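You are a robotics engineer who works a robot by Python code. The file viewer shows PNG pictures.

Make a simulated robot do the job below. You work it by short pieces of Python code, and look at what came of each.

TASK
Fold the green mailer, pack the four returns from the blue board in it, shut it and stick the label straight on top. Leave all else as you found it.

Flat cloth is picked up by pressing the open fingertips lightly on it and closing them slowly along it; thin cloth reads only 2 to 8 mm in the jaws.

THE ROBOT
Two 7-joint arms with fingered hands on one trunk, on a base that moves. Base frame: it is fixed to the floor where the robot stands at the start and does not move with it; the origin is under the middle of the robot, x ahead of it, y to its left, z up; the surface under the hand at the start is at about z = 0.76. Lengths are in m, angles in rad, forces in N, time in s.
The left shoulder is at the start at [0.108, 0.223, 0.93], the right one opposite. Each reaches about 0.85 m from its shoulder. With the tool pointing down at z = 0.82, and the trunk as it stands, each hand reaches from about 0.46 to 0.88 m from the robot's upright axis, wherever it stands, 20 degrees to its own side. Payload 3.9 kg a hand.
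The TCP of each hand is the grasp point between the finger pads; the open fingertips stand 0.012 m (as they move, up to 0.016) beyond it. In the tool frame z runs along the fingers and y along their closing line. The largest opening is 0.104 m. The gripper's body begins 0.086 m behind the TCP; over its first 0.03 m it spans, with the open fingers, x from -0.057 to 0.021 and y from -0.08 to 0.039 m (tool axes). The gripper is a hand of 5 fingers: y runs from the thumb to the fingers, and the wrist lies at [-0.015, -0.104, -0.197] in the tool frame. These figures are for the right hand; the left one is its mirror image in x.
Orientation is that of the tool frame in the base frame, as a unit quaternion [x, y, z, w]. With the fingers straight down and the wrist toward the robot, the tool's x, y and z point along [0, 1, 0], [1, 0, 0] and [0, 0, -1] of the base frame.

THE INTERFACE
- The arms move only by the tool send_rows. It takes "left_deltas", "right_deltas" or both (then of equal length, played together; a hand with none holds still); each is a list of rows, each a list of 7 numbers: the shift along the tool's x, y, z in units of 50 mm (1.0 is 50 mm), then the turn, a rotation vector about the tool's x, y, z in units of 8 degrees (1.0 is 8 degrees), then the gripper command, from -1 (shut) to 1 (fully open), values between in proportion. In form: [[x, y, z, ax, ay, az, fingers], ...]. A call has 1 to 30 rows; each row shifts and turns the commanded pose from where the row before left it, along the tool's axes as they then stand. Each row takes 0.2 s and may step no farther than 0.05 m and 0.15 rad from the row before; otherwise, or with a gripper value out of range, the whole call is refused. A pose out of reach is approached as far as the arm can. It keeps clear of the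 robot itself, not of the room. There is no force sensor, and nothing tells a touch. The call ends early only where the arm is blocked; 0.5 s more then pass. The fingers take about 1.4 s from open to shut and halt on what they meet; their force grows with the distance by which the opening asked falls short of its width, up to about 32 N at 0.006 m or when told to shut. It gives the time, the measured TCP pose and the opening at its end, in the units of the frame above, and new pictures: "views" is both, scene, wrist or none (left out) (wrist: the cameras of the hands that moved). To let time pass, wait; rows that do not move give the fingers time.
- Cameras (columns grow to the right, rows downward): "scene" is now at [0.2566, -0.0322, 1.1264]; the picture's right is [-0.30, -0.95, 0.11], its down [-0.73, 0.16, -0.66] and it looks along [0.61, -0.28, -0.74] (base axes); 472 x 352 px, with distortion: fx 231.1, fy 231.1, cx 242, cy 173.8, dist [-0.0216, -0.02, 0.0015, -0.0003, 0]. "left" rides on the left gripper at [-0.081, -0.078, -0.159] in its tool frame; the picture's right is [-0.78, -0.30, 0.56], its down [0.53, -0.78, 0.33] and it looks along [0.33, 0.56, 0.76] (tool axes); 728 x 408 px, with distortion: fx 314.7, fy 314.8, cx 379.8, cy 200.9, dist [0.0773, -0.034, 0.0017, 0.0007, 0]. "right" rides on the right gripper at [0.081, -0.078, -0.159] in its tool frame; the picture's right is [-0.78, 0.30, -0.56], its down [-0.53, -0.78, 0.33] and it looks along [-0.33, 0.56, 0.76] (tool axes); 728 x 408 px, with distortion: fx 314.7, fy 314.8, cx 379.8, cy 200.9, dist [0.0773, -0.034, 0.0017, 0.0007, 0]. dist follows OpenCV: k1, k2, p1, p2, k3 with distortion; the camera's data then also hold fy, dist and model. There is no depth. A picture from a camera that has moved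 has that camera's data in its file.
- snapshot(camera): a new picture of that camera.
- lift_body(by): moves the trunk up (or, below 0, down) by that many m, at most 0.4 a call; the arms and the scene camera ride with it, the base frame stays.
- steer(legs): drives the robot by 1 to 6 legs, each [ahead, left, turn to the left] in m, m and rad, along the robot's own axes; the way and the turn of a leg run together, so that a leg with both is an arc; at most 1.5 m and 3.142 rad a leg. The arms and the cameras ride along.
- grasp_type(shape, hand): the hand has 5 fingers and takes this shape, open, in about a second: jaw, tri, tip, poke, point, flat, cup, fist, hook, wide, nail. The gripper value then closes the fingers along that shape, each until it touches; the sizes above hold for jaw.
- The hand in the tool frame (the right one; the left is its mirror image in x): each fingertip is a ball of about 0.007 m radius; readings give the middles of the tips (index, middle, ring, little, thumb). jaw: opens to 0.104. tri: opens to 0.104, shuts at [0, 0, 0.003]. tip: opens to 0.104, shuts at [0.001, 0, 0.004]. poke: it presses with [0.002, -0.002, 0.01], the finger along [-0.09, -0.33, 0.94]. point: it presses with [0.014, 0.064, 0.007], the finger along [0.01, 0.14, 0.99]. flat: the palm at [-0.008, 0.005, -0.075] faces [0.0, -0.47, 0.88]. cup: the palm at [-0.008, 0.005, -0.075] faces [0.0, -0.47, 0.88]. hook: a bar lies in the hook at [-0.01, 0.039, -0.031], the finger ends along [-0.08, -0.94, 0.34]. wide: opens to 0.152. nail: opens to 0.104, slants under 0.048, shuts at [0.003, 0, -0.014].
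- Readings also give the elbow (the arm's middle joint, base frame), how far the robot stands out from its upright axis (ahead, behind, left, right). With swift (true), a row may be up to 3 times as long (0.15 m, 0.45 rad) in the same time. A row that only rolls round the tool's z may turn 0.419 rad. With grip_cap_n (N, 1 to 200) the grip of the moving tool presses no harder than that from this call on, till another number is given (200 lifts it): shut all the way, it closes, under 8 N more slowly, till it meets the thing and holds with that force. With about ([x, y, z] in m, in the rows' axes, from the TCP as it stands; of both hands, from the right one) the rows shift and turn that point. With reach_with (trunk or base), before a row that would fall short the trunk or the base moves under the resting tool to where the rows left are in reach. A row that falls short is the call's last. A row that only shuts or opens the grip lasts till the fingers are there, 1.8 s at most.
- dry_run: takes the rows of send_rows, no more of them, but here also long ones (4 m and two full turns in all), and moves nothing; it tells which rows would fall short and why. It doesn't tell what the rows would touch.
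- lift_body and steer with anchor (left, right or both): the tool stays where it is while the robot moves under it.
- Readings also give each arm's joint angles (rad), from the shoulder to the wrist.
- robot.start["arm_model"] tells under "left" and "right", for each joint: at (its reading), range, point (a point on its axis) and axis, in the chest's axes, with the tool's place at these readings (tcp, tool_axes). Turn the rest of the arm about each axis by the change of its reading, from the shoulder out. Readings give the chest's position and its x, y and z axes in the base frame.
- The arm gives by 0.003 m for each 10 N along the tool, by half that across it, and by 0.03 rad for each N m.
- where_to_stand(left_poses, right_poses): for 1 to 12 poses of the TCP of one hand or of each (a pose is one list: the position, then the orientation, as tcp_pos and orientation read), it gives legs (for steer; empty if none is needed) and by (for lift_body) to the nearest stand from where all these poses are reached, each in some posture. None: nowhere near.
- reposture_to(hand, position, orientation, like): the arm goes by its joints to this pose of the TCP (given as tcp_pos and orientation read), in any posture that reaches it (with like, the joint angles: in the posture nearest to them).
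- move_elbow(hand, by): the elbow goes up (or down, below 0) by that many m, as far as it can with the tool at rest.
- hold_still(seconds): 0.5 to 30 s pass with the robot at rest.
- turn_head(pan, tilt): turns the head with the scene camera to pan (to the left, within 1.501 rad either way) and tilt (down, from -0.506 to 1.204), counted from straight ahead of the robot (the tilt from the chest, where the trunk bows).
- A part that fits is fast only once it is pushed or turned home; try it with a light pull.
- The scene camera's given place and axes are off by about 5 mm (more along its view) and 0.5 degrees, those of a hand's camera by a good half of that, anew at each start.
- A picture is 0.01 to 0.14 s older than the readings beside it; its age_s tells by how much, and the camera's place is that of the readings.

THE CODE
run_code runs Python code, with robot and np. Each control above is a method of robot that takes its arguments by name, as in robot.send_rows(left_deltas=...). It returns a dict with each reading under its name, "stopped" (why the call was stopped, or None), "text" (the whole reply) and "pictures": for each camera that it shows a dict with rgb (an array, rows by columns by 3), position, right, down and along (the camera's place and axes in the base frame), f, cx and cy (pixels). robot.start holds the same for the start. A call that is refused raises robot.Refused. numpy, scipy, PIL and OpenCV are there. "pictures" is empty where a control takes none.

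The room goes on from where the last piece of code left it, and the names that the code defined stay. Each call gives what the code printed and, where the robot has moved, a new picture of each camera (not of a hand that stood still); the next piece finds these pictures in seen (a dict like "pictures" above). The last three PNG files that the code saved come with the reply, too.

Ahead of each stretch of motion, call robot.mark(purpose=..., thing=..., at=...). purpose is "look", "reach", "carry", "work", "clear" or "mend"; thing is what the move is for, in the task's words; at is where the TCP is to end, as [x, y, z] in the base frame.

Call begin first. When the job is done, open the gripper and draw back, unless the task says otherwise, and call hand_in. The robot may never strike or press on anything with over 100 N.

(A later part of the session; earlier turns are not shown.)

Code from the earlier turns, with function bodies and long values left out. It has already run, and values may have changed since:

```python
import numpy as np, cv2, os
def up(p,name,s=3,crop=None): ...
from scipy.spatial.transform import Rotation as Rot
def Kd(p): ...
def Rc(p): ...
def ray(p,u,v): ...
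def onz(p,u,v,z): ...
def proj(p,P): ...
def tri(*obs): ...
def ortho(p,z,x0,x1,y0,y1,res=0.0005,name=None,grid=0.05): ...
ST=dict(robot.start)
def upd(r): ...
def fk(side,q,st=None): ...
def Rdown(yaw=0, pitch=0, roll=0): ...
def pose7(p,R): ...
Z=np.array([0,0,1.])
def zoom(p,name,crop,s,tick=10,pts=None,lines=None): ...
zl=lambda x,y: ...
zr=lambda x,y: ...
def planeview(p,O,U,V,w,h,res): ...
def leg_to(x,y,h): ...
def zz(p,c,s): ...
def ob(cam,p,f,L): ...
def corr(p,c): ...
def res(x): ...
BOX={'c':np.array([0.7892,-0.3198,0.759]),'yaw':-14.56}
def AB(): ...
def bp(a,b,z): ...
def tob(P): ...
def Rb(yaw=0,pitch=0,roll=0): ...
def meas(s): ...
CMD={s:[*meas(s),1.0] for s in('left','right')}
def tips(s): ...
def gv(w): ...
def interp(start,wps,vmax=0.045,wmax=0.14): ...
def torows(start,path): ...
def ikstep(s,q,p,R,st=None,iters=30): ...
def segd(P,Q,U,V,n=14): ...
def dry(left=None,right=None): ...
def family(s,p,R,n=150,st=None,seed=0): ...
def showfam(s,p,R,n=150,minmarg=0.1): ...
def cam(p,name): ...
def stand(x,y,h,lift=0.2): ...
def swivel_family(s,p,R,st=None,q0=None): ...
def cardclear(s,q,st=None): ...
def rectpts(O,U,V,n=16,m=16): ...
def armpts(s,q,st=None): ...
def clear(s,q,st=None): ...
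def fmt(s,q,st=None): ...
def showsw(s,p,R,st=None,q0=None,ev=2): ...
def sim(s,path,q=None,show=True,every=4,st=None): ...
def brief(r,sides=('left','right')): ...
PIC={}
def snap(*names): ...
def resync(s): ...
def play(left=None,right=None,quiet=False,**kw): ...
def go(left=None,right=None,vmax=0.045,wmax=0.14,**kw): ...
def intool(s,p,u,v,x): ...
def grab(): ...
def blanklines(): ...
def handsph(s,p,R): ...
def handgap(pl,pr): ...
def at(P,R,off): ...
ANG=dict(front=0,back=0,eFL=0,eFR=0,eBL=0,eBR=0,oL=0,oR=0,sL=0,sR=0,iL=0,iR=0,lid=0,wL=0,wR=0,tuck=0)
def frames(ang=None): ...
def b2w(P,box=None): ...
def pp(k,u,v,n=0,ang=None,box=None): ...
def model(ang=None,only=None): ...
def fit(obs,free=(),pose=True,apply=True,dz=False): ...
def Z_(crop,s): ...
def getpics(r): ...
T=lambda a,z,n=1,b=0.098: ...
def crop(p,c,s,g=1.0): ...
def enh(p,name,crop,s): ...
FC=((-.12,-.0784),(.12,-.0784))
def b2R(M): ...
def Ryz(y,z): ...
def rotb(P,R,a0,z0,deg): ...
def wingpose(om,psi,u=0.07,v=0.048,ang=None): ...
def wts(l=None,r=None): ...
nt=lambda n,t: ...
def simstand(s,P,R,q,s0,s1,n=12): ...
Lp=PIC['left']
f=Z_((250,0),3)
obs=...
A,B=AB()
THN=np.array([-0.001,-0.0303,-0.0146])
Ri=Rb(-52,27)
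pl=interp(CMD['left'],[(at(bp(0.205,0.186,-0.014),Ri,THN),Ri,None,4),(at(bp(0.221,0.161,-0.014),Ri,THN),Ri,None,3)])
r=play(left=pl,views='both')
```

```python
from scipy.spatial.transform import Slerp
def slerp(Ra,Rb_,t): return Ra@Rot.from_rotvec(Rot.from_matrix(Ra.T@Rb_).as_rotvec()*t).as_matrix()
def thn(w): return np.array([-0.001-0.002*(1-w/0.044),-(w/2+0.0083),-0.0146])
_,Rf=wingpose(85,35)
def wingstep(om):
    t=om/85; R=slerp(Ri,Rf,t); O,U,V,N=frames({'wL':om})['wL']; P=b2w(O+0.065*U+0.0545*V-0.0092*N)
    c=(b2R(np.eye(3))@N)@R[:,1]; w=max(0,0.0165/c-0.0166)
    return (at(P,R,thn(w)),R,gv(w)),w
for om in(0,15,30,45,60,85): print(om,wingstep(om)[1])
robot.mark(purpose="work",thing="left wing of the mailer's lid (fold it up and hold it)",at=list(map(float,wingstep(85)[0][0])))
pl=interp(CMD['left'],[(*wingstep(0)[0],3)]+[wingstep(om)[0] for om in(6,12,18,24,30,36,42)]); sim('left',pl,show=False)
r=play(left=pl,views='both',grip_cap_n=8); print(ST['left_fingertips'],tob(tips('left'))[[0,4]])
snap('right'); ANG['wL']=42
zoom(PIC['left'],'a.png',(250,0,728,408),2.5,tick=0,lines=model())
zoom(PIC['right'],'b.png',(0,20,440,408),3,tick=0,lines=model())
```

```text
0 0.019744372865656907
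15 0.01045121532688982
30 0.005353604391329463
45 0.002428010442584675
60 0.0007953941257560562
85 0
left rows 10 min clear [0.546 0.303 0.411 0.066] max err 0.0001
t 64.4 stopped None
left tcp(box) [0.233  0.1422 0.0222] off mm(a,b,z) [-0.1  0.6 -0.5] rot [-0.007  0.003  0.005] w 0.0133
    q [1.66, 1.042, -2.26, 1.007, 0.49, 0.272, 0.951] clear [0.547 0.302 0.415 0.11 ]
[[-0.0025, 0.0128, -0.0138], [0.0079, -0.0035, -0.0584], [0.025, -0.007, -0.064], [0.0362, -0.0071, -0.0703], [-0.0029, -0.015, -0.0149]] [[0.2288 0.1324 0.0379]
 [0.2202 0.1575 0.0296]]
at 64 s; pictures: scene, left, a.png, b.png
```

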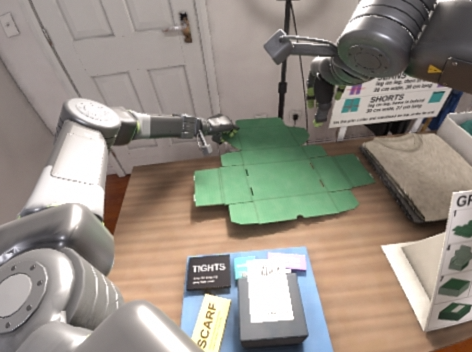

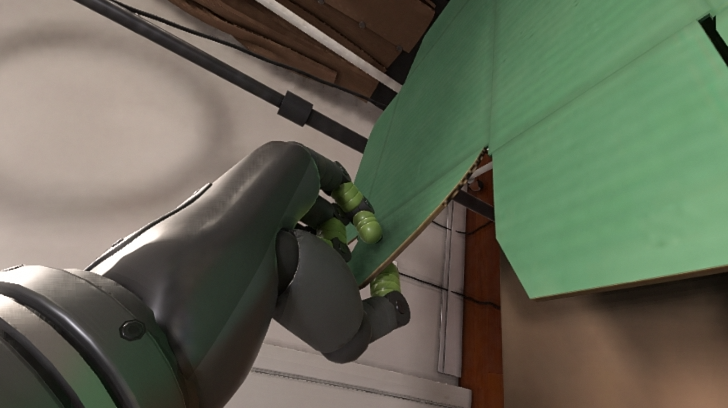

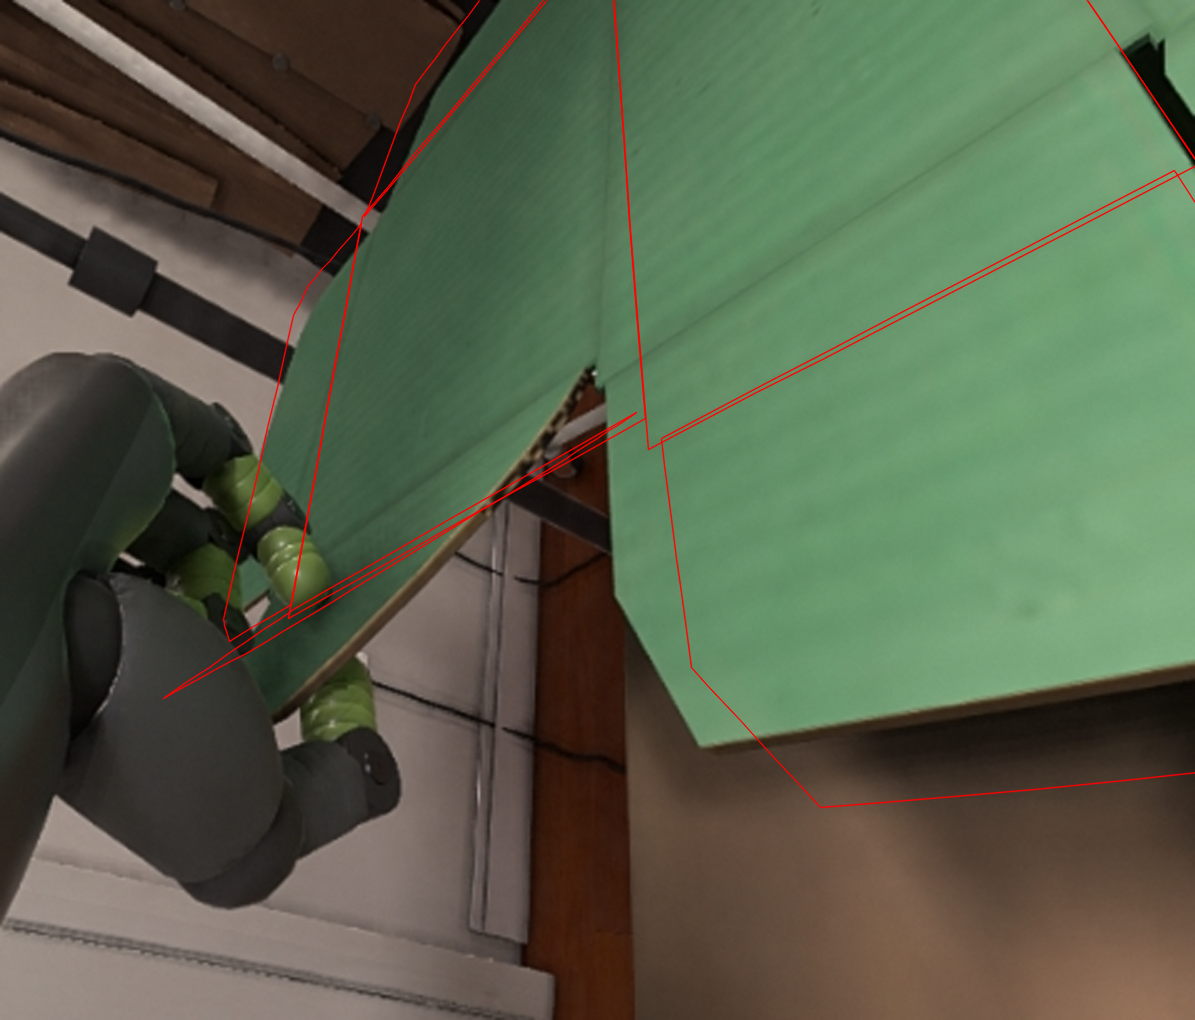

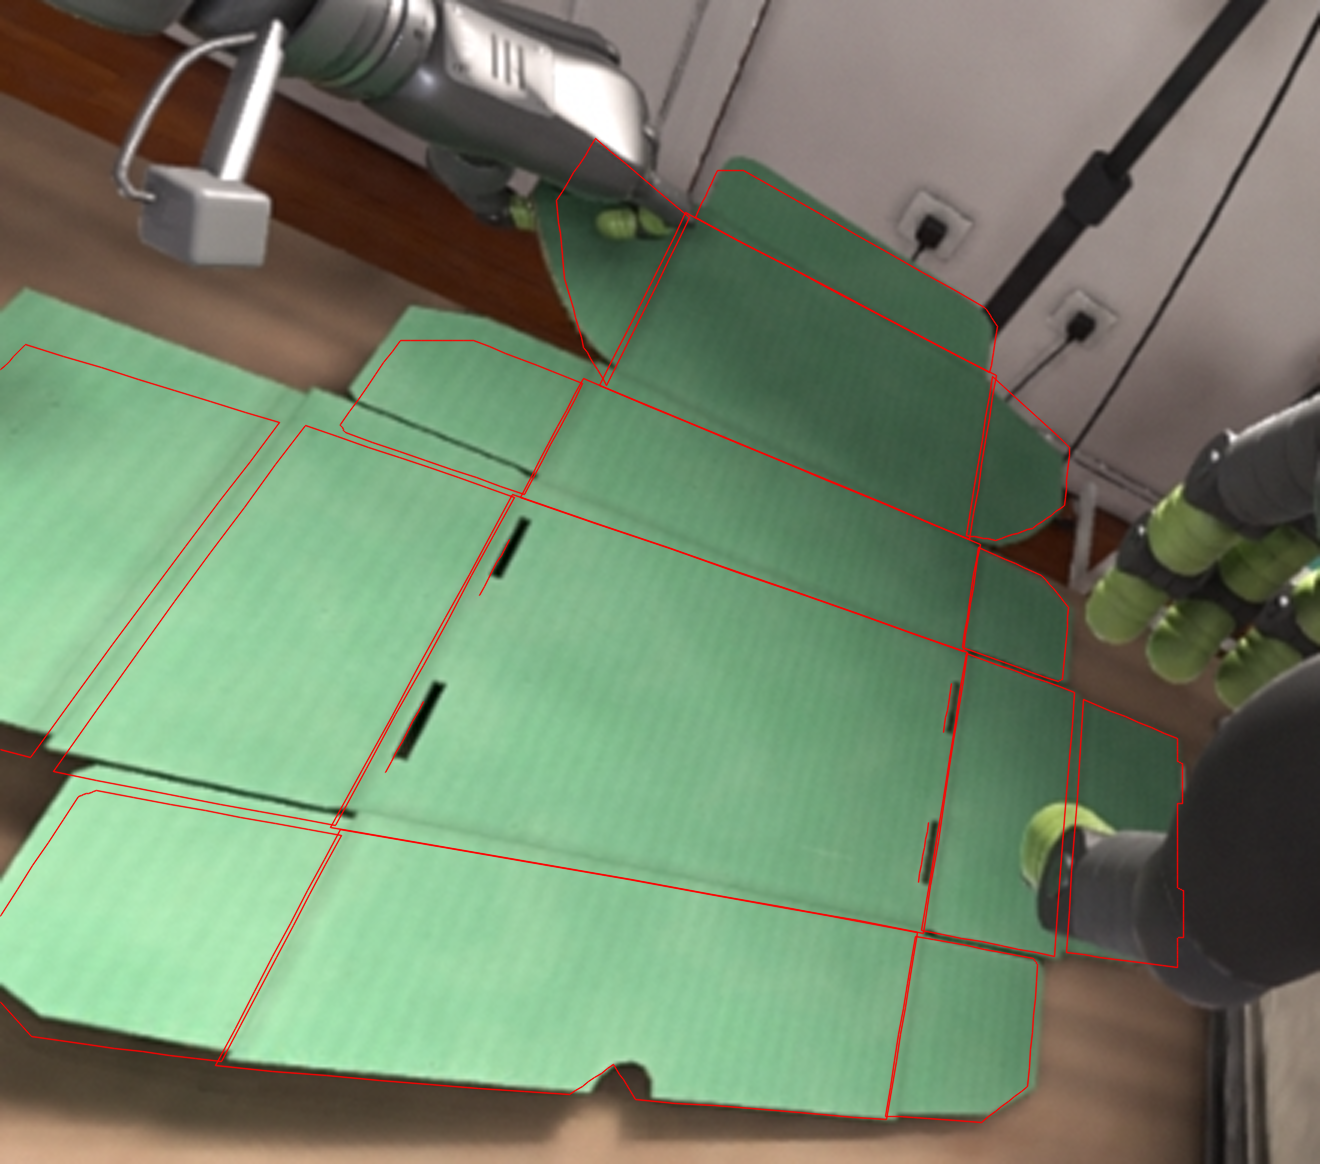

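```python
A,B=AB(); CMD['right'][0]=CMD['right'][0]+0.0005*A+0.004*B+0.001*Z
Rp_=Rb(5,0)
pr=interp(CMD['right'],[(bp(-0.015,-0.005,0.12),Rp_,None,6),(bp(-0.015,-0.005,0.04),None,None,3),(bp(-0.015,-0.005,0.0112),None,None,5)]); sim('right',pr,every=3)
def lidpose(th,lid=0,om=85,psi=35):
    O,U,V,N=frames({'wL':om,'back':th,'lid':lid})['wL']; P=b2w(O+0.065*U+0.0545*V-0.0092*N)
    return P
pl=[(at(lidpose(th),Rf,thn(0.001)),Rf,-1) for th in(0,30,60,90,120)]
print(handgap(pl,pr[-1:]))
```

```text
2 [ 1.92 -0.11 -1.7   1.22 -1.77  0.92 -2.39] elbow [ 0.314 -0.323  1.182] card/printer/sign/table [0.182 0.31  0.323 0.323] err 0.0000
5 [ 1.66 -0.36 -1.68  0.66 -1.59  0.85 -2.97] elbow [ 0.377 -0.274  1.1  ] card/printer/sign/table [0.136 0.275 0.27  0.226] err 0.0000
8 [ 1.52 -0.39 -1.77  0.58 -1.62  0.73 -2.99] elbow [ 0.381 -0.262  1.057] card/printer/sign/table [0.125 0.217 0.271 0.146] err 0.0023
11 [ 1.47 -0.39 -1.75  0.57 -1.68  0.71 -2.99] elbow [ 0.38  -0.26   1.044] card/printer/sign/table [0.125 0.203 0.273 0.129] err 0.0045
13 [ 1.45 -0.39 -1.74  0.56 -1.71  0.7  -2.99] elbow [ 0.379 -0.258  1.037] card/printer/sign/table [0.125 0.194 0.274 0.118] err 0.0062
right rows 14 min clear [0.125 0.194 0.27  0.118] max err 0.0062
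[ 0.164  0.131  0.097  0.055 -0.009]
at 64 s; pictures: none, as the robot has not moved
```

```python
for a,b,yw,pt in((-0.045,-0.02,0,8),(-0.045,-0.02,-15,8),(-0.045,-0.03,-15,12),(-0.04,-0.04,-25,8),(-0.05,-0.04,10,12),(-0.045,-0.04,0,12)):
    Rp_=Rb(yw,pt); pr=interp(CMD['right'],[(bp(a,b,0.12),Rp_,None,6),(bp(a,b,0.0112),None,None,3)]); print(a,b,yw,pt,handgap(pl,pr[-1:]),end=' '); q=sim('right',pr,show=False); print('     ',np.round(q,2))
```

```text
-0.045 -0.02 0 8 [0.199 0.171 0.129 0.096 0.033] right rows 9 min clear [0.086 0.186 0.296 0.111] max err 0.0000
      [ 1.54 -0.18 -1.92  1.   -2.06  0.54 -2.37]
-0.045 -0.02 -15 8 [0.177 0.138 0.099 0.074 0.002] right rows 9 min clear [0.108 0.17  0.306 0.111] max err 0.0000
      [ 1.57 -0.24 -1.99  1.02 -2.25  0.71 -1.91]
-0.045 -0.03 -15 12 [0.188 0.151 0.112 0.084 0.014] right rows 9 min clear [0.099 0.161 0.307 0.108] max err 0.0000
      [ 1.56 -0.2  -2.    1.08 -2.41  0.7  -1.79]
-0.04 -0.04 -25 8 [ 0.162  0.125  0.095  0.054 -0.017] right rows 9 min clear [0.114 0.173 0.295 0.111] max err 0.0000
      [ 1.58 -0.29 -2.02  0.95 -2.24  0.8  -1.78]
-0.05 -0.04 10 12 [0.217 0.202 0.165 0.118 0.077] right rows 9 min clear [0.056 0.204 0.287 0.108] max err 0.0002
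      [ 1.49 -0.08 -1.86  1.01 -1.86  0.4  -2.78]
-0.045 -0.04 0 12 [0.217 0.192 0.152 0.117 0.052] right rows 9 min clear [0.072 0.188 0.291 0.108] max err 0.0001
      [ 1.52 -0.12 -1.92  1.04 -2.19  0.48 -2.28]
at 64 s; pictures: none, as the robot has not moved
```

```python
Rp_=Rb(-8,0); a,b=-0.047,-0.012
pr=interp(CMD['right'],[(bp(a,b,0.12),Rp_,gv(0.025),5),(bp(a,b,0.04),None,None,2),(bp(a,b,0.0115),None,None,5)]); q=sim('right',pr,every=4); print(handgap(pl,pr[-1:]))
robot.mark(purpose="reach",thing="floor of the green mailer (hold it down)",at=list(map(float,bp(a,b,0.014))))
r=play(right=pr,views='both'); print(tob(tips('right'))); snap('left'); print(ST['left_fingertips'],ST['left_grip_width'])
zoom(PIC['left'],'a.png',(250,0,728,408),2.5,tick=0,lines=model())
zoom(PIC['right'],'b.png',(0,0,500,408),2.5,tick=0,lines=model())
```

```text
3 [ 1.84 -0.16 -1.78  1.15 -1.82  0.91 -2.3 ] elbow [ 0.33  -0.316  1.154] card/printer/sign/table [0.152 0.275 0.313 0.265] err 0.0000
7 [ 1.6  -0.27 -1.9   0.91 -1.89  0.76 -2.37] elbow [ 0.356 -0.295  1.076] card/printer/sign/table [0.11  0.21  0.296 0.14 ] err 0.0000
11 [ 1.55 -0.28 -1.92  0.87 -1.91  0.72 -2.38] elbow [ 0.359 -0.29   1.062] card/printer/sign/table [0.11  0.193 0.296 0.118] err 0.0001
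right rows 12 min clear [0.11  0.193 0.296 0.118] max err 0.0001
[ 0.176  0.134  0.094  0.064 -0.003]
t 67.2 stopped None
right tcp(box) [-0.0477 -0.0128  0.0147] off mm(a,b,z) [-0.7 -0.8  3.2] rot [-0.004 -0.     0.003] w 0.0248
    q [1.417, -0.255, -1.648, 0.883, -2.155, 0.86, -2.459] clear [0.106 0.188 0.298 0.122]
[[-0.0275 -0.0092  0.0107]
 [-0.0303 -0.0262  0.0111]
 [-0.0313 -0.0422  0.0142]
 [-0.032  -0.059   0.0272]
 [-0.0679 -0.0098  0.0113]]
[[-0.0035, 0.0107, -0.0138], [0.0077, -0.002, -0.0592], [0.0254, -0.0037, -0.0653], [0.0374, -0.005, -0.0696], [-0.0028, -0.0133, -0.0163]] 0.0103
at 67 s; pictures: scene, right, left, a.png, b.png
```

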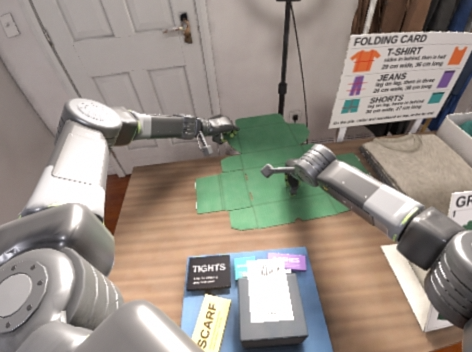

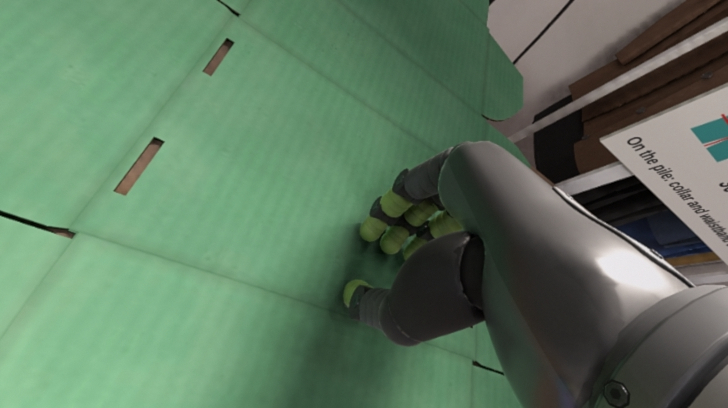

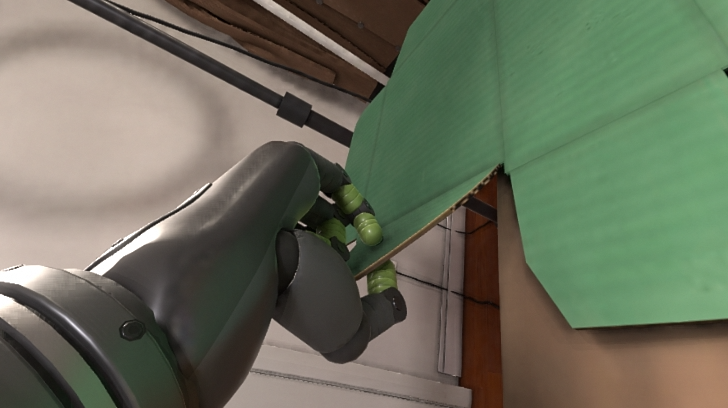

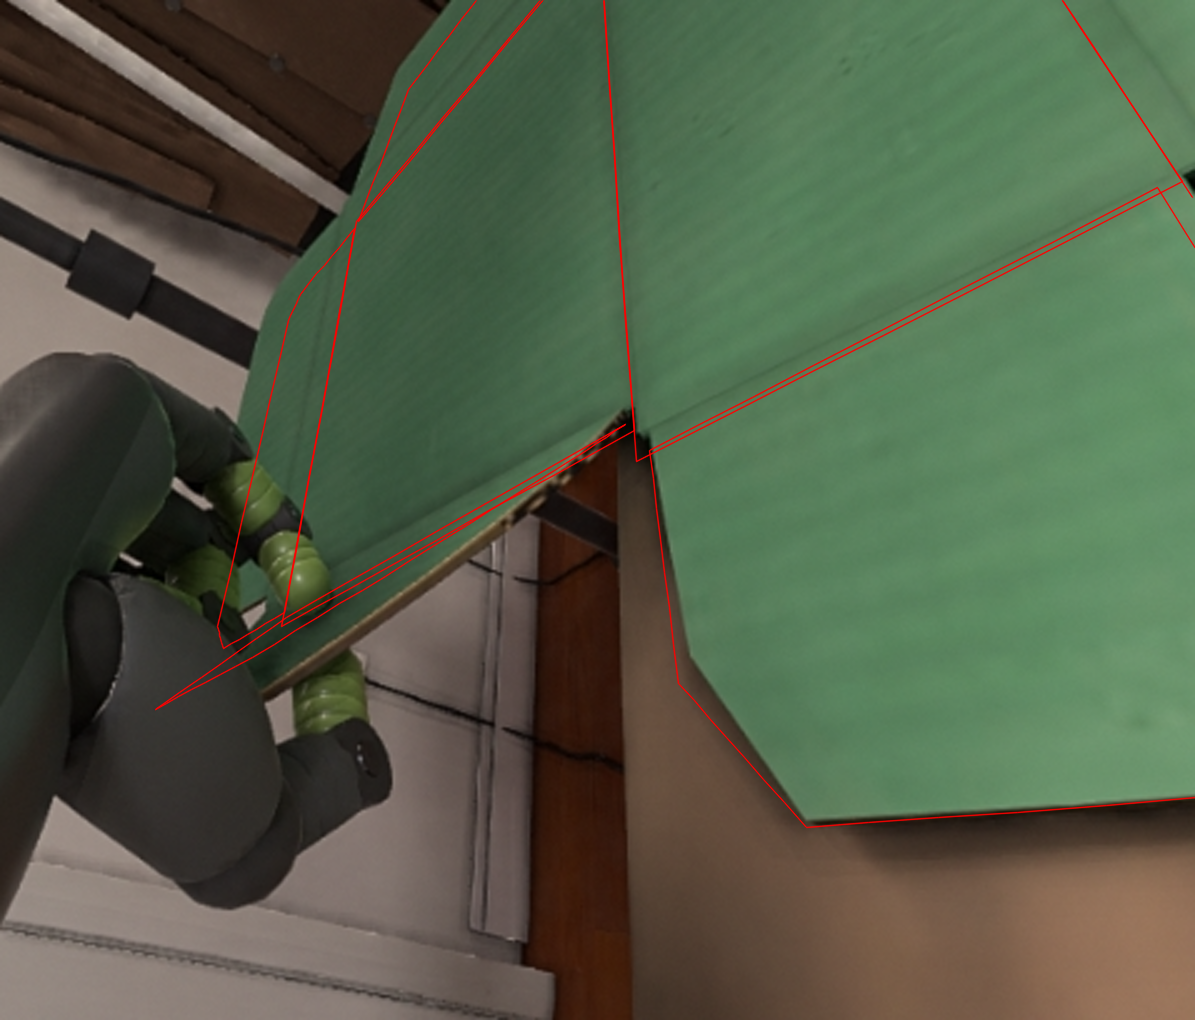

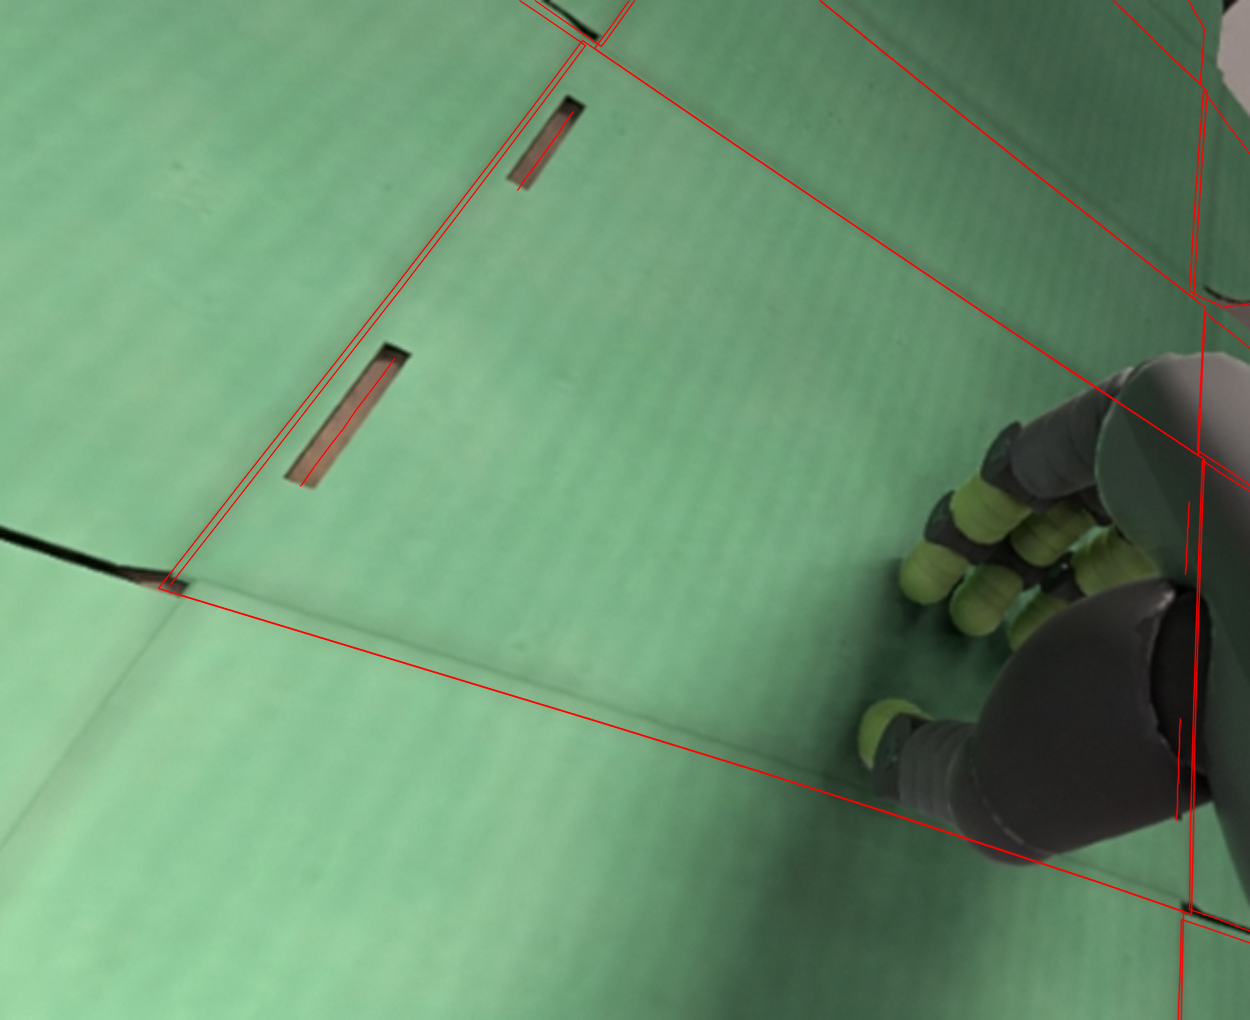

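```python
robot.mark(purpose="work",thing="back wall of the green mailer (raise it by the lid's wing)",at=list(map(float,pl[3][0])))
path=interp(CMD['left'],[(wingstep(om)[0][0],wingstep(om)[0][1],-1) for om in(48,54,60,66,72,78,85)]+[(None,None,-1,2)]); sim('left',path,show=False)
r=play(left=path,views='both',grip_cap_n=12); print(ST['left_fingertips'],tob(tips('left'))[[0,4]])
ANG['wL']=85
zoom(PIC['left'],'a.png',(250,0,728,408),2.5,tick=0,lines=model())
zoom(PIC['scene'],'b.png',(150,80,400,250),5,tick=0,lines=model())
```

```text
left rows 9 min clear [0.545 0.304 0.365 0.116] max err 0.0000
t 69.4 stopped None
left tcp(box) [0.2327 0.1109 0.0462] off mm(a,b,z) [-0.1  0.6  0.2] rot [-0.009  0.003 -0.   ] w 0.0025
    q [1.836, 0.93, -2.452, 1.044, 0.14, 0.223, 1.023] clear [0.546 0.302 0.368 0.138]
[[-0.0045, 0.0058, -0.0139], [0.0077, -0.002, -0.0592], [0.0254, -0.0037, -0.0653], [0.0374, -0.005, -0.0696], [-0.0043, -0.0078, -0.0174]] [[0.221  0.106  0.0555]
 [0.2192 0.1198 0.0572]]
at 69 s; pictures: scene, left, a.png, b.png
```

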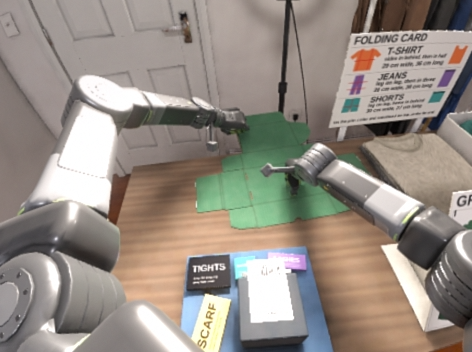

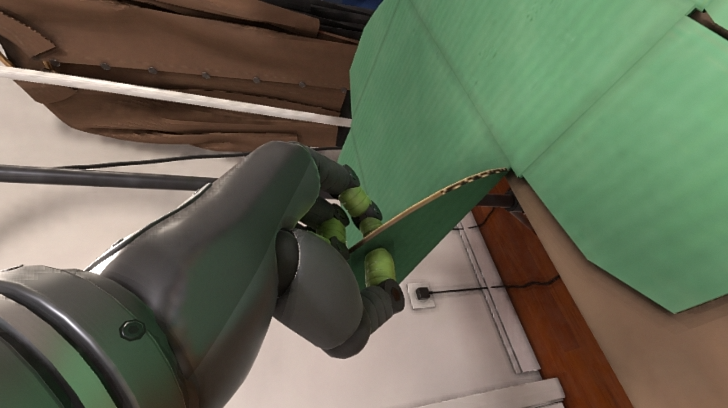

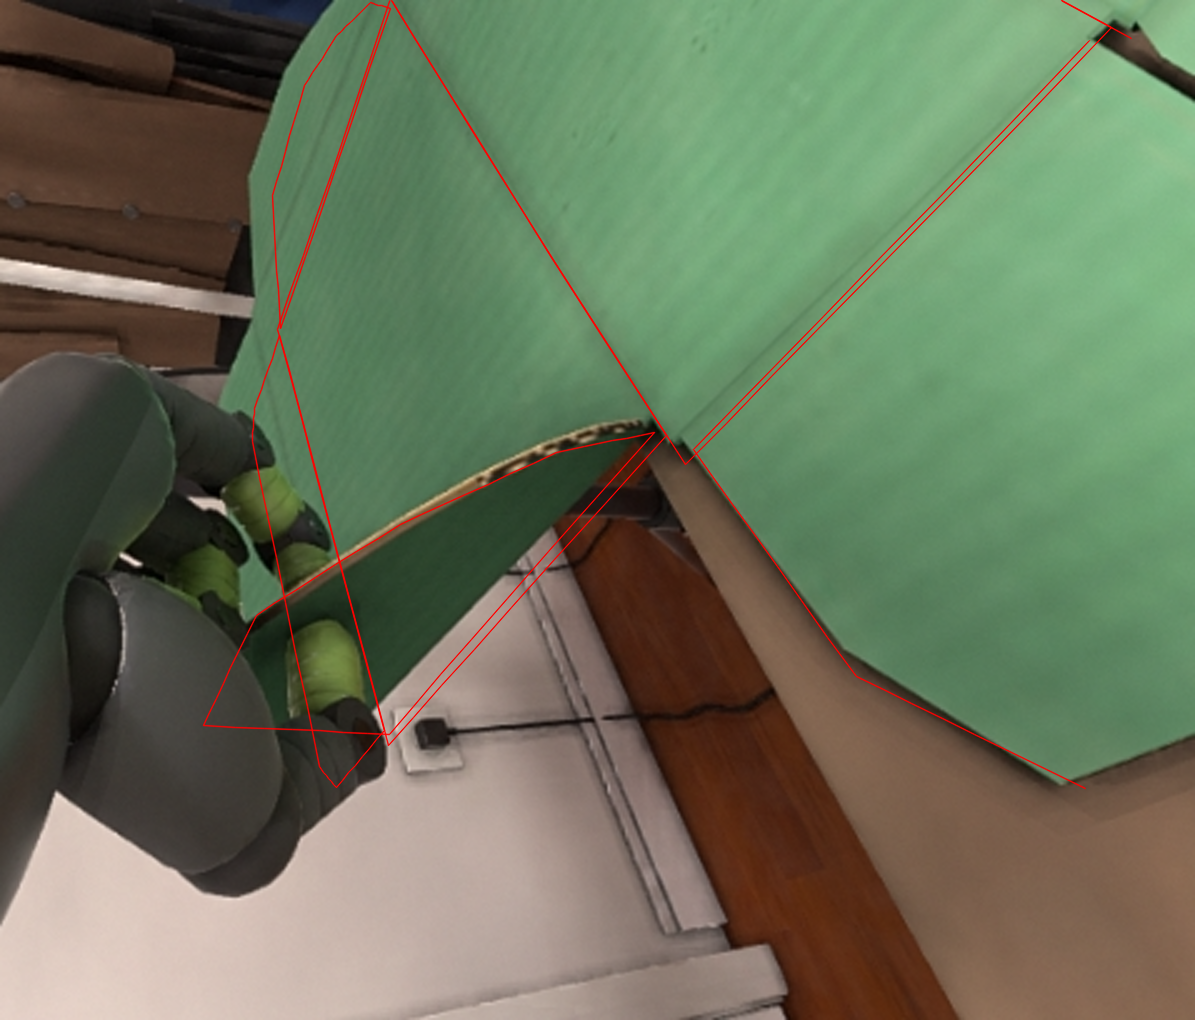

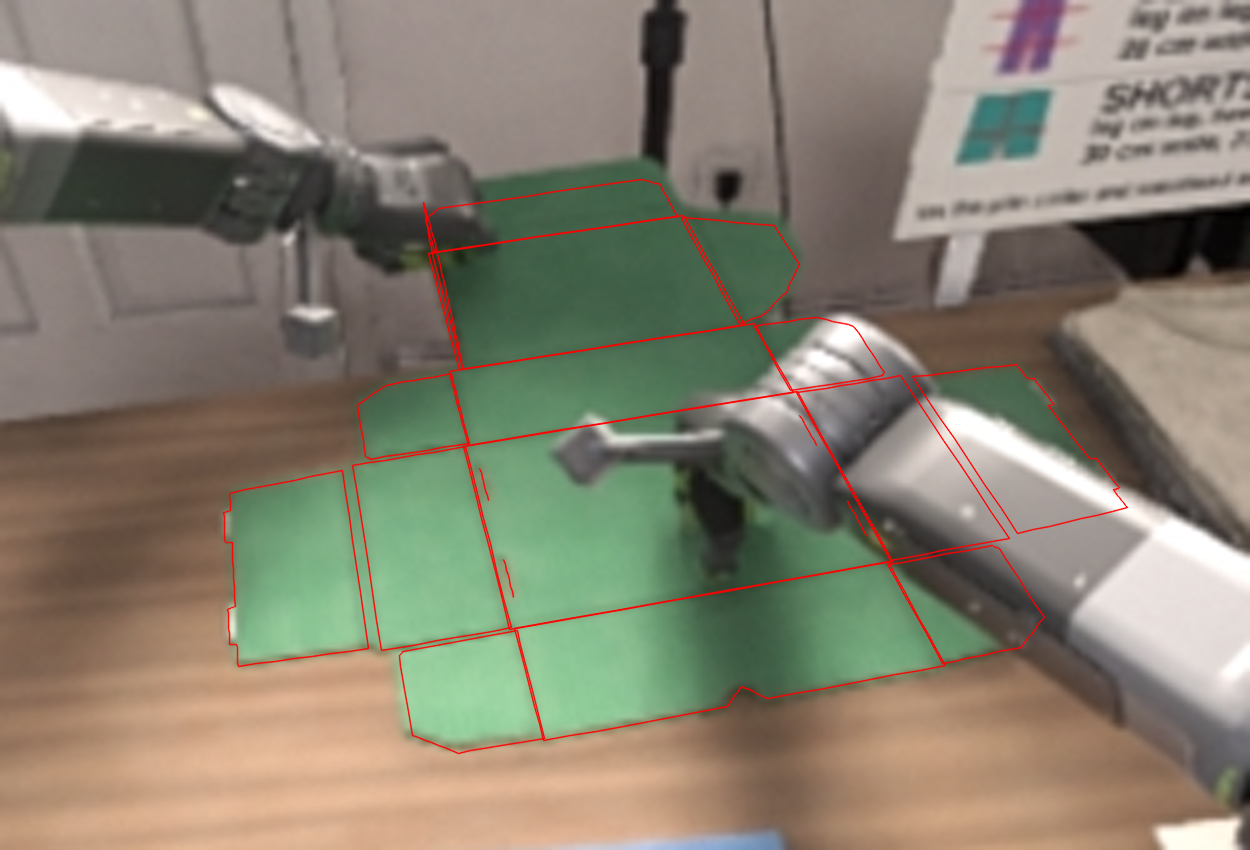

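```python
PIN=np.array([-0.0044,-0.001,-0.0157])  # pinch point in the tool frame
P0=CMD['left'][0]+CMD['left'][1]@PIN; Rf0=CMD['left'][1].copy(); pb=tob(P0); print(pb)
LU,LN=pb[0]-0.157,pb[2]-0.002
def backpose(th,lam,rot):
    t=np.radians(th); l=np.radians(th+lam)
    a=0.0784+0.0786*np.cos(t)+LU*np.cos(l)-LN*np.sin(l); z=0.002+0.0786*np.sin(t)+LU*np.sin(l)+LN*np.cos(l)
    R=rotb(P0,Rf0,0,0,rot)[1]; return (at(bp(a,pb[1]-0.002*min(1,th/60),z),R,PIN),R,-1)
p1=[backpose(th,0,max(0,th-10)*0.42) for th in np.arange(5,71,5)]
p2=[backpose(th,-(th-70)*0.5,25.2+(th-70)*0.25) for th in np.arange(75,121,5)]
sim('left',p1+p2,every=4); print(handgap(p1+p2,[CMD['right']]))
r=play(left=p1,views='both'); print(ST['left_fingertips'][0],ST['left_fingertips'][4])
ANG['back']=70; snap('right')
zoom(PIC['left'],'a.png',(250,0,728,408),2.5,tick=0,lines=model())
zoom(PIC['scene'],'b.png',(150,60,400,250),5,tick=0,lines=model())
zoom(PIC['right'],'c.png',(0,0,728,408),2,tick=0,lines=model())
```

```text
[0.2202 0.1122 0.0562]
3 [ 2.06  1.   -2.56  1.31 -0.56  0.05  1.67] elbow [0.838 0.102 1.158] card/printer/sign/table [0.547 0.302 0.362 0.181] err 0.0000
7 [ 1.61  1.27 -1.74  1.62 -2.35  0.4   3.  ] elbow [0.842 0.175 1.091] card/printer/sign/table [0.527 0.302 0.364 0.207] err 0.0000
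11 [ 0.81  1.27 -0.81  1.89 -2.68  0.65  3.  ] elbow [0.828 0.207 1.027] card/printer/sign/table [0.482 0.3   0.376 0.216] err 0.0000
15 [ 0.51  1.23 -0.51  2.08 -2.83  0.78  2.99] elbow [0.816 0.221 1.   ] card/printer/sign/table [0.45  0.263 0.394 0.22 ] err 0.0137
19 [ 0.46  1.26 -0.47  2.2  -2.83  0.86  2.99] elbow [0.815 0.23  1.005] card/printer/sign/table [0.43  0.25  0.411 0.228] err 0.0442
23 [ 0.44  1.28 -0.47  2.29 -2.83  0.92  2.99] elbow [0.815 0.235 1.01 ] card/printer/sign/table [0.414 0.236 0.426 0.229] err 0.0791
left rows 24 min clear [0.414 0.236 0.362 0.15 ] max err 0.0791
[ 0.17   0.163  0.154  0.145  0.136  0.127  0.118  0.109  0.1    0.091  0.084  0.078  0.073  0.069  0.068  0.062  0.052  0.043  0.033  0.024  0.014  0.003
 -0.007 -0.015]
t 75.7 stopped None
left tcp(box) [0.092  0.1089 0.1525] off mm(a,b,z) [0.3 0.7 2.6] rot [-0.006  0.001 -0.   ] w 0.0
    q [0.337, 1.009, -0.197, 2.016, -2.74, 0.813, 2.676] clear [0.464 0.261 0.391 0.175]
[-0.0085, 0.0034, -0.0142] [-0.0049, -0.0095, -0.0134]
at 76 s; pictures: scene, left, a.png, b.png, c.png
```

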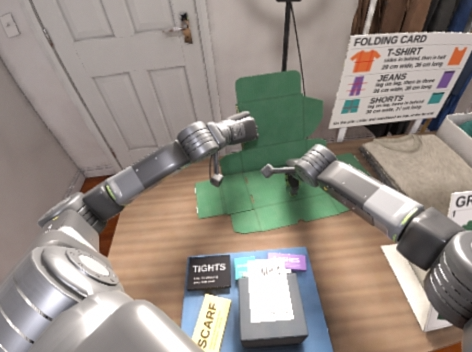

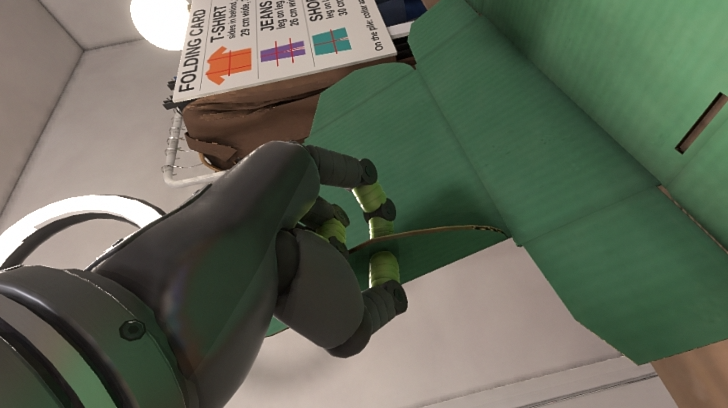

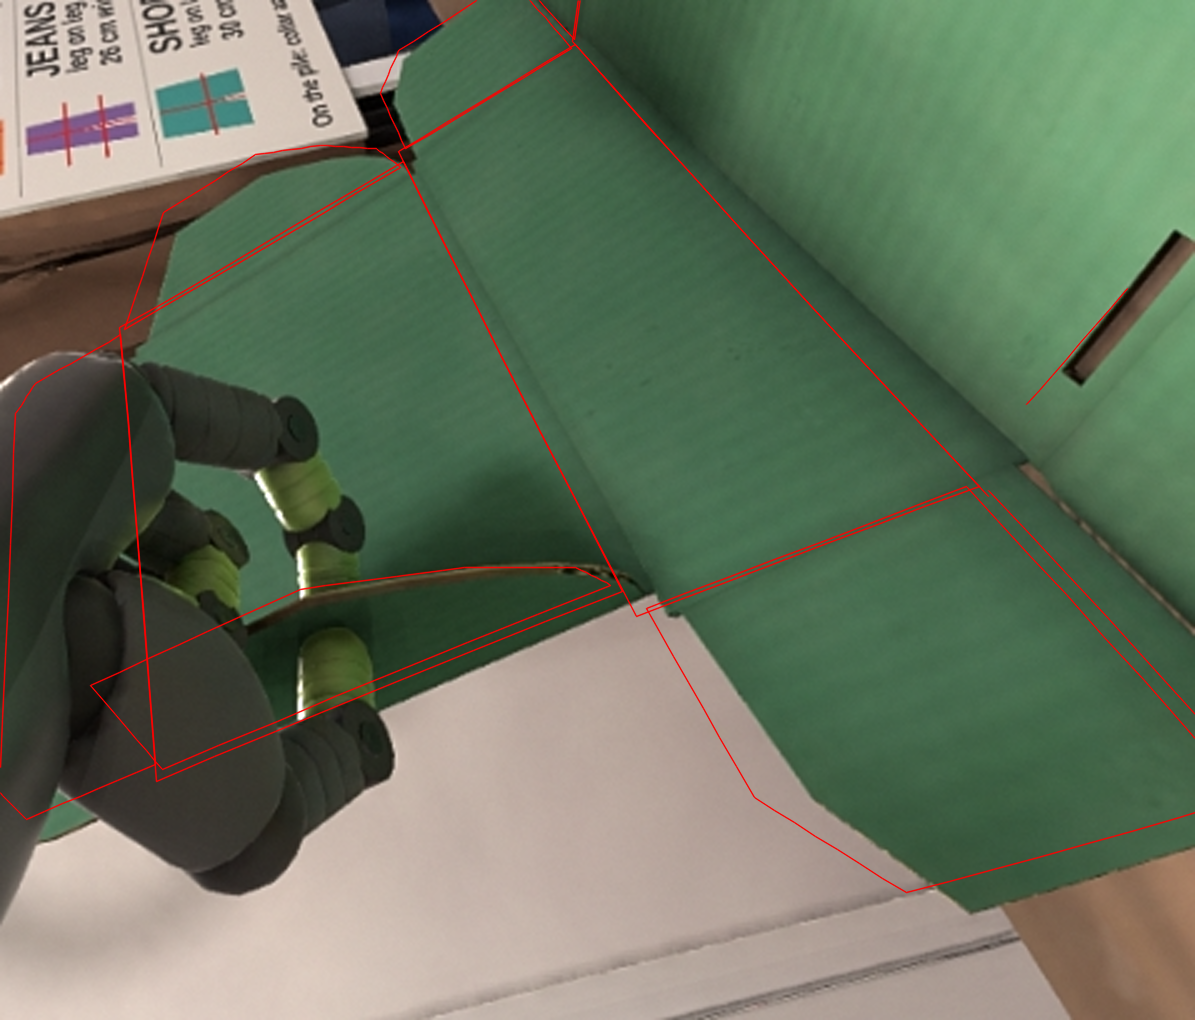

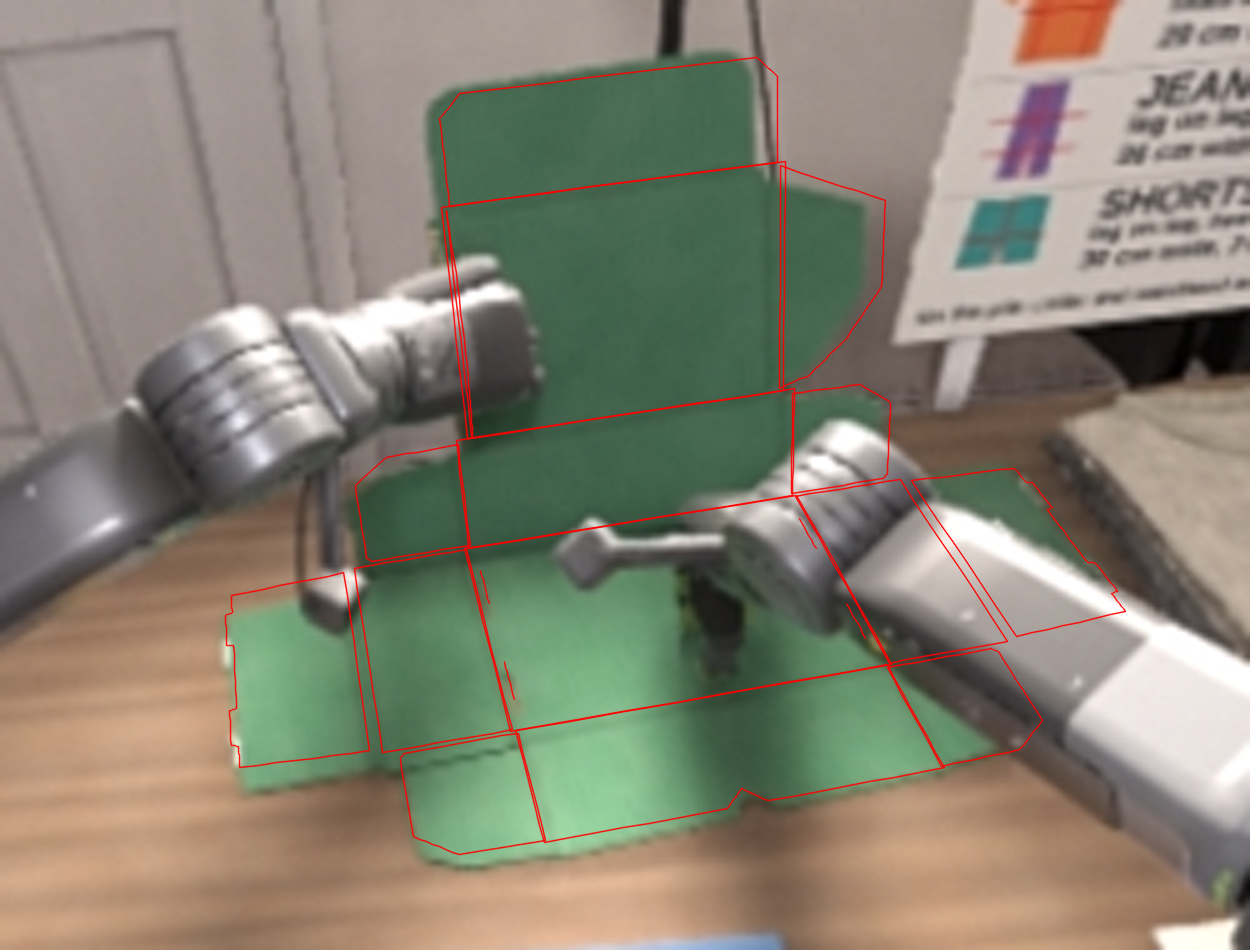

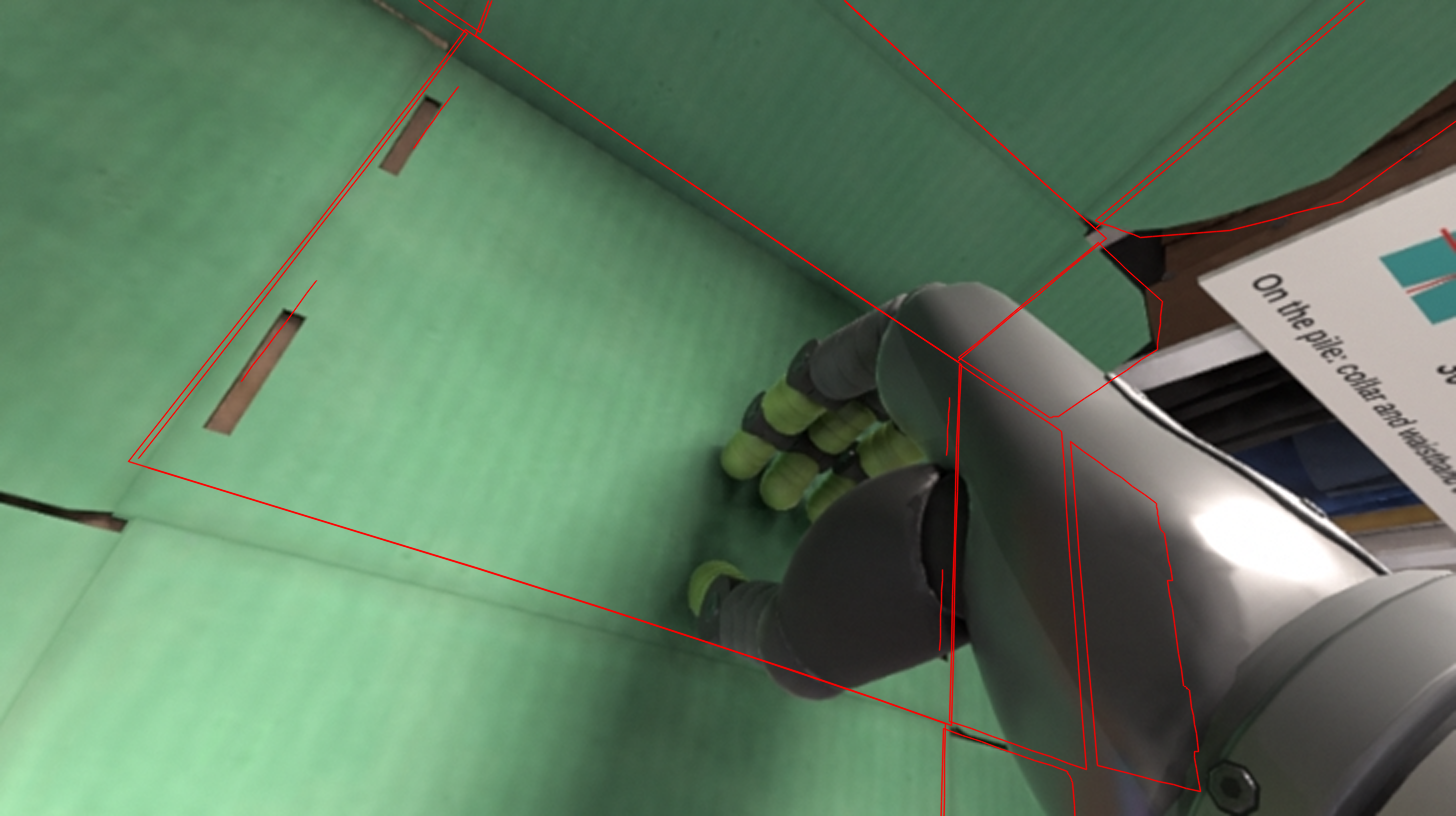

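```python
Lp,Rp,Sp=PIC['left'],PIC['right'],PIC['scene']; f=Z_((250,0),2.5); g=Z_((0,0),2); h=Z_((150,60),5)
obs=[(Rp,'floor',.1115,-.0405,*g(254,372)),(Rp,'floor',.1115,.0405,*g(411,137)),(Rp,'floor',*FC,*g(200,535),'l'),(Rp,'floor',*FC,*g(650,640),'l'),(Rp,'back',-.107,.0786,*g(1080,216)),(Rp,'back',(-.11,.0786),(.11,.0786),*g(880,58),'l'),
(Lp,'floor',.1115,.0565,*f(1072,377)),(Lp,'floor',.1115,.0245,*f(1186,238)),(Lp,'back',.107,.0786,*f(652,593)),(Lp,'back',-.107,.0786,*f(414,171)),(Lp,'eBL',.0584,.071,*f(970,912)),(Lp,'wR',.061,.07,*f(262,174)),(Lp,'wR',.1163,.07,*f(175,234)),
(Sp,'wR',.1163,.07,*h(866,205)),(Sp,'iL',-.0703,.0758,*h(245,790))]
fit(obs,free=('back','lid'))
p,R=meas('left'); Pp=p+R@PIN; O,U,V,N=frames()['wL']; dd=tob(Pp)-O; print('pinch in wing',dd@U,dd@V,dd@N,tob(Pp))
showsw('left',*CMD['left'][:2],None,ST['left_joint angles'],ev=2)
```

```text
box [ 0.7919 -0.3205  0.761 ] yaw -14.33 moved [-5.8  1.5 -0. ] {'back': np.float64(67.9), 'lid': np.float64(0.6)} res [ 1.6 -1.8 -1.  -1.9  3.4  3.4 -0.2 -0.4 -4.9 -0.4  1.7  0.3 -0.5 -4.  -1.  -1.4  1.3 -1.1  0.9  0.6  0.3 -0.8  0.2  0.  -1.2  0.1  0.7]
pinch in wing 0.06822273219397508 0.049045143235339386 0.004418388819546702 [0.0871 0.1054 0.1563]
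   [ 0.52  1.19 -0.51  2.   -2.82  0.75  2.95] elbow [0.814 0.215 0.99 ] card/printer/sign/table [0.461 0.269 0.386 0.213]
   [ 0.36  1.   -0.22  2.   -2.74  0.83  2.67] elbow [0.788 0.206 0.933] card/printer/sign/table [0.461 0.259 0.386 0.173]
   [ 0.32  0.74  0.    2.   -2.69  0.95  2.33] elbow [0.744 0.176 0.871] card/printer/sign/table [0.461 0.232 0.386 0.111]
   [ 0.35  0.45  0.19  2.   -2.69  1.08  2.01] elbow [0.687 0.123 0.825] card/printer/sign/table [0.461 0.183 0.386 0.065]
   [ 0.44  0.16  0.39  2.   -2.74  1.22  1.69] elbow [0.627 0.054 0.807] card/printer/sign/table [0.461 0.114 0.386 0.047]
   [ 0.58 -0.1   0.6   2.   -2.83  1.33  1.37] elbow [ 0.573 -0.019  0.823] card/printer/sign/table [0.406 0.036 0.386 0.063]
at 76 s; pictures: none, as the robot has not moved
```

```python
Pn=CMD['left'][0]+CMD['left'][1]@PIN; Rn=CMD['left'][1].copy(); pb=tob(Pn)
O,U,V,N=frames()['lid']; LU,LN=(pb-O)@V,(pb-O)@N; print(LU,LN,pb)
def backpose(th,lam,rot,yaw=0):
    t=np.radians(th); l=np.radians(th+lam)
    a=0.0784+0.0786*np.cos(t)+LU*np.cos(l)-LN*np.sin(l); z=0.002+0.0786*np.sin(t)+LU*np.sin(l)+LN*np.cos(l)
    R=Rot.from_euler('z',yaw,degrees=True).as_matrix()@rotb(P0,Rn,0,0,rot)[1]; return (at(bp(a,pb[1],z),R,PIN),R,-1)
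for rot in(-10,0,15,30):
  for yaw in(-10,0,10):
    p2=[backpose(68+t*50,-t*20,rot*t,yaw*t) for t in np.linspace(0.1,1,10)]
    print(rot,yaw,'gap',handgap(p2,[CMD['right']])[-1],end=' '); q=sim('left',p2,show=False); print('    ',np.round(q,2))
```

```text
0.06575800361342493 0.04860143744526923 [0.0868 0.1047 0.1538]
-10 -10 gap -0.003 left rows 10 min clear [0.413 0.224 0.389 0.176] max err 0.0002
     [ 0.2   1.08 -0.18  2.23 -2.58  0.84  2.73]
-10 0 gap -0.004 left rows 10 min clear [0.401 0.208 0.388 0.15 ] max err 0.0002
     [ 0.25  0.93 -0.21  2.27 -2.79  1.07  2.84]
-10 10 gap -0.005 left rows 10 min clear [0.399 0.206 0.388 0.13 ] max err 0.0198
     [ 0.32  0.84 -0.21  2.27 -2.84  1.27  2.87]
0 -10 gap -0.012 left rows 10 min clear [0.409 0.199 0.39  0.167] max err 0.0002
     [ 0.1   1.01 -0.16  2.27 -2.83  0.79  2.72]
0 0 gap -0.014 left rows 10 min clear [0.4   0.095 0.389 0.021] max err 0.0048
     [ 0.2  -0.01  0.31  2.3  -2.86  1.21  1.72]
0 10 gap -0.015 left rows 10 min clear [0.406 0.103 0.388 0.019] max err 0.0466
     [ 0.17  0.02  0.35  2.3  -2.84  1.16  1.79]
15 -10 gap -0.02 left rows 10 min clear [0.407 0.155 0.39  0.058] max err 0.0000
     [-0.04  0.51  0.08  2.27 -2.85  0.7   2.04]
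15 0 gap -0.024 left rows 10 min clear [0.392 0.074 0.389 0.022] max err 0.0002
     [ 0.11 -0.18  0.33  2.29 -2.86  0.91  1.37]
15 10 gap -0.024 left rows 10 min clear [0.423 0.071 0.388 0.021] max err 0.0627
     [ 0.02  0.17  0.27  2.28 -2.84  0.83  1.75]
30 -10 gap -0.02 left rows 10 min clear [0.41  0.126 0.391 0.039] max err 0.0001
     [-0.11  0.36  0.11  2.21 -2.86  0.4   1.7 ]
30 0 gap -0.024 left rows 10 min clear [0.393 0.078 0.39  0.016] max err 0.0002
     [-0.04 -0.06  0.21  2.22 -2.86  0.51  1.31]
30 10 gap -0.025 left rows 10 min clear [0.347 0.003 0.389 0.037] max err 0.0053
     [ 0.05 -0.4   0.33  2.2  -2.86  0.48  0.97]
at 76 s; pictures: none, as the robot has not moved
```

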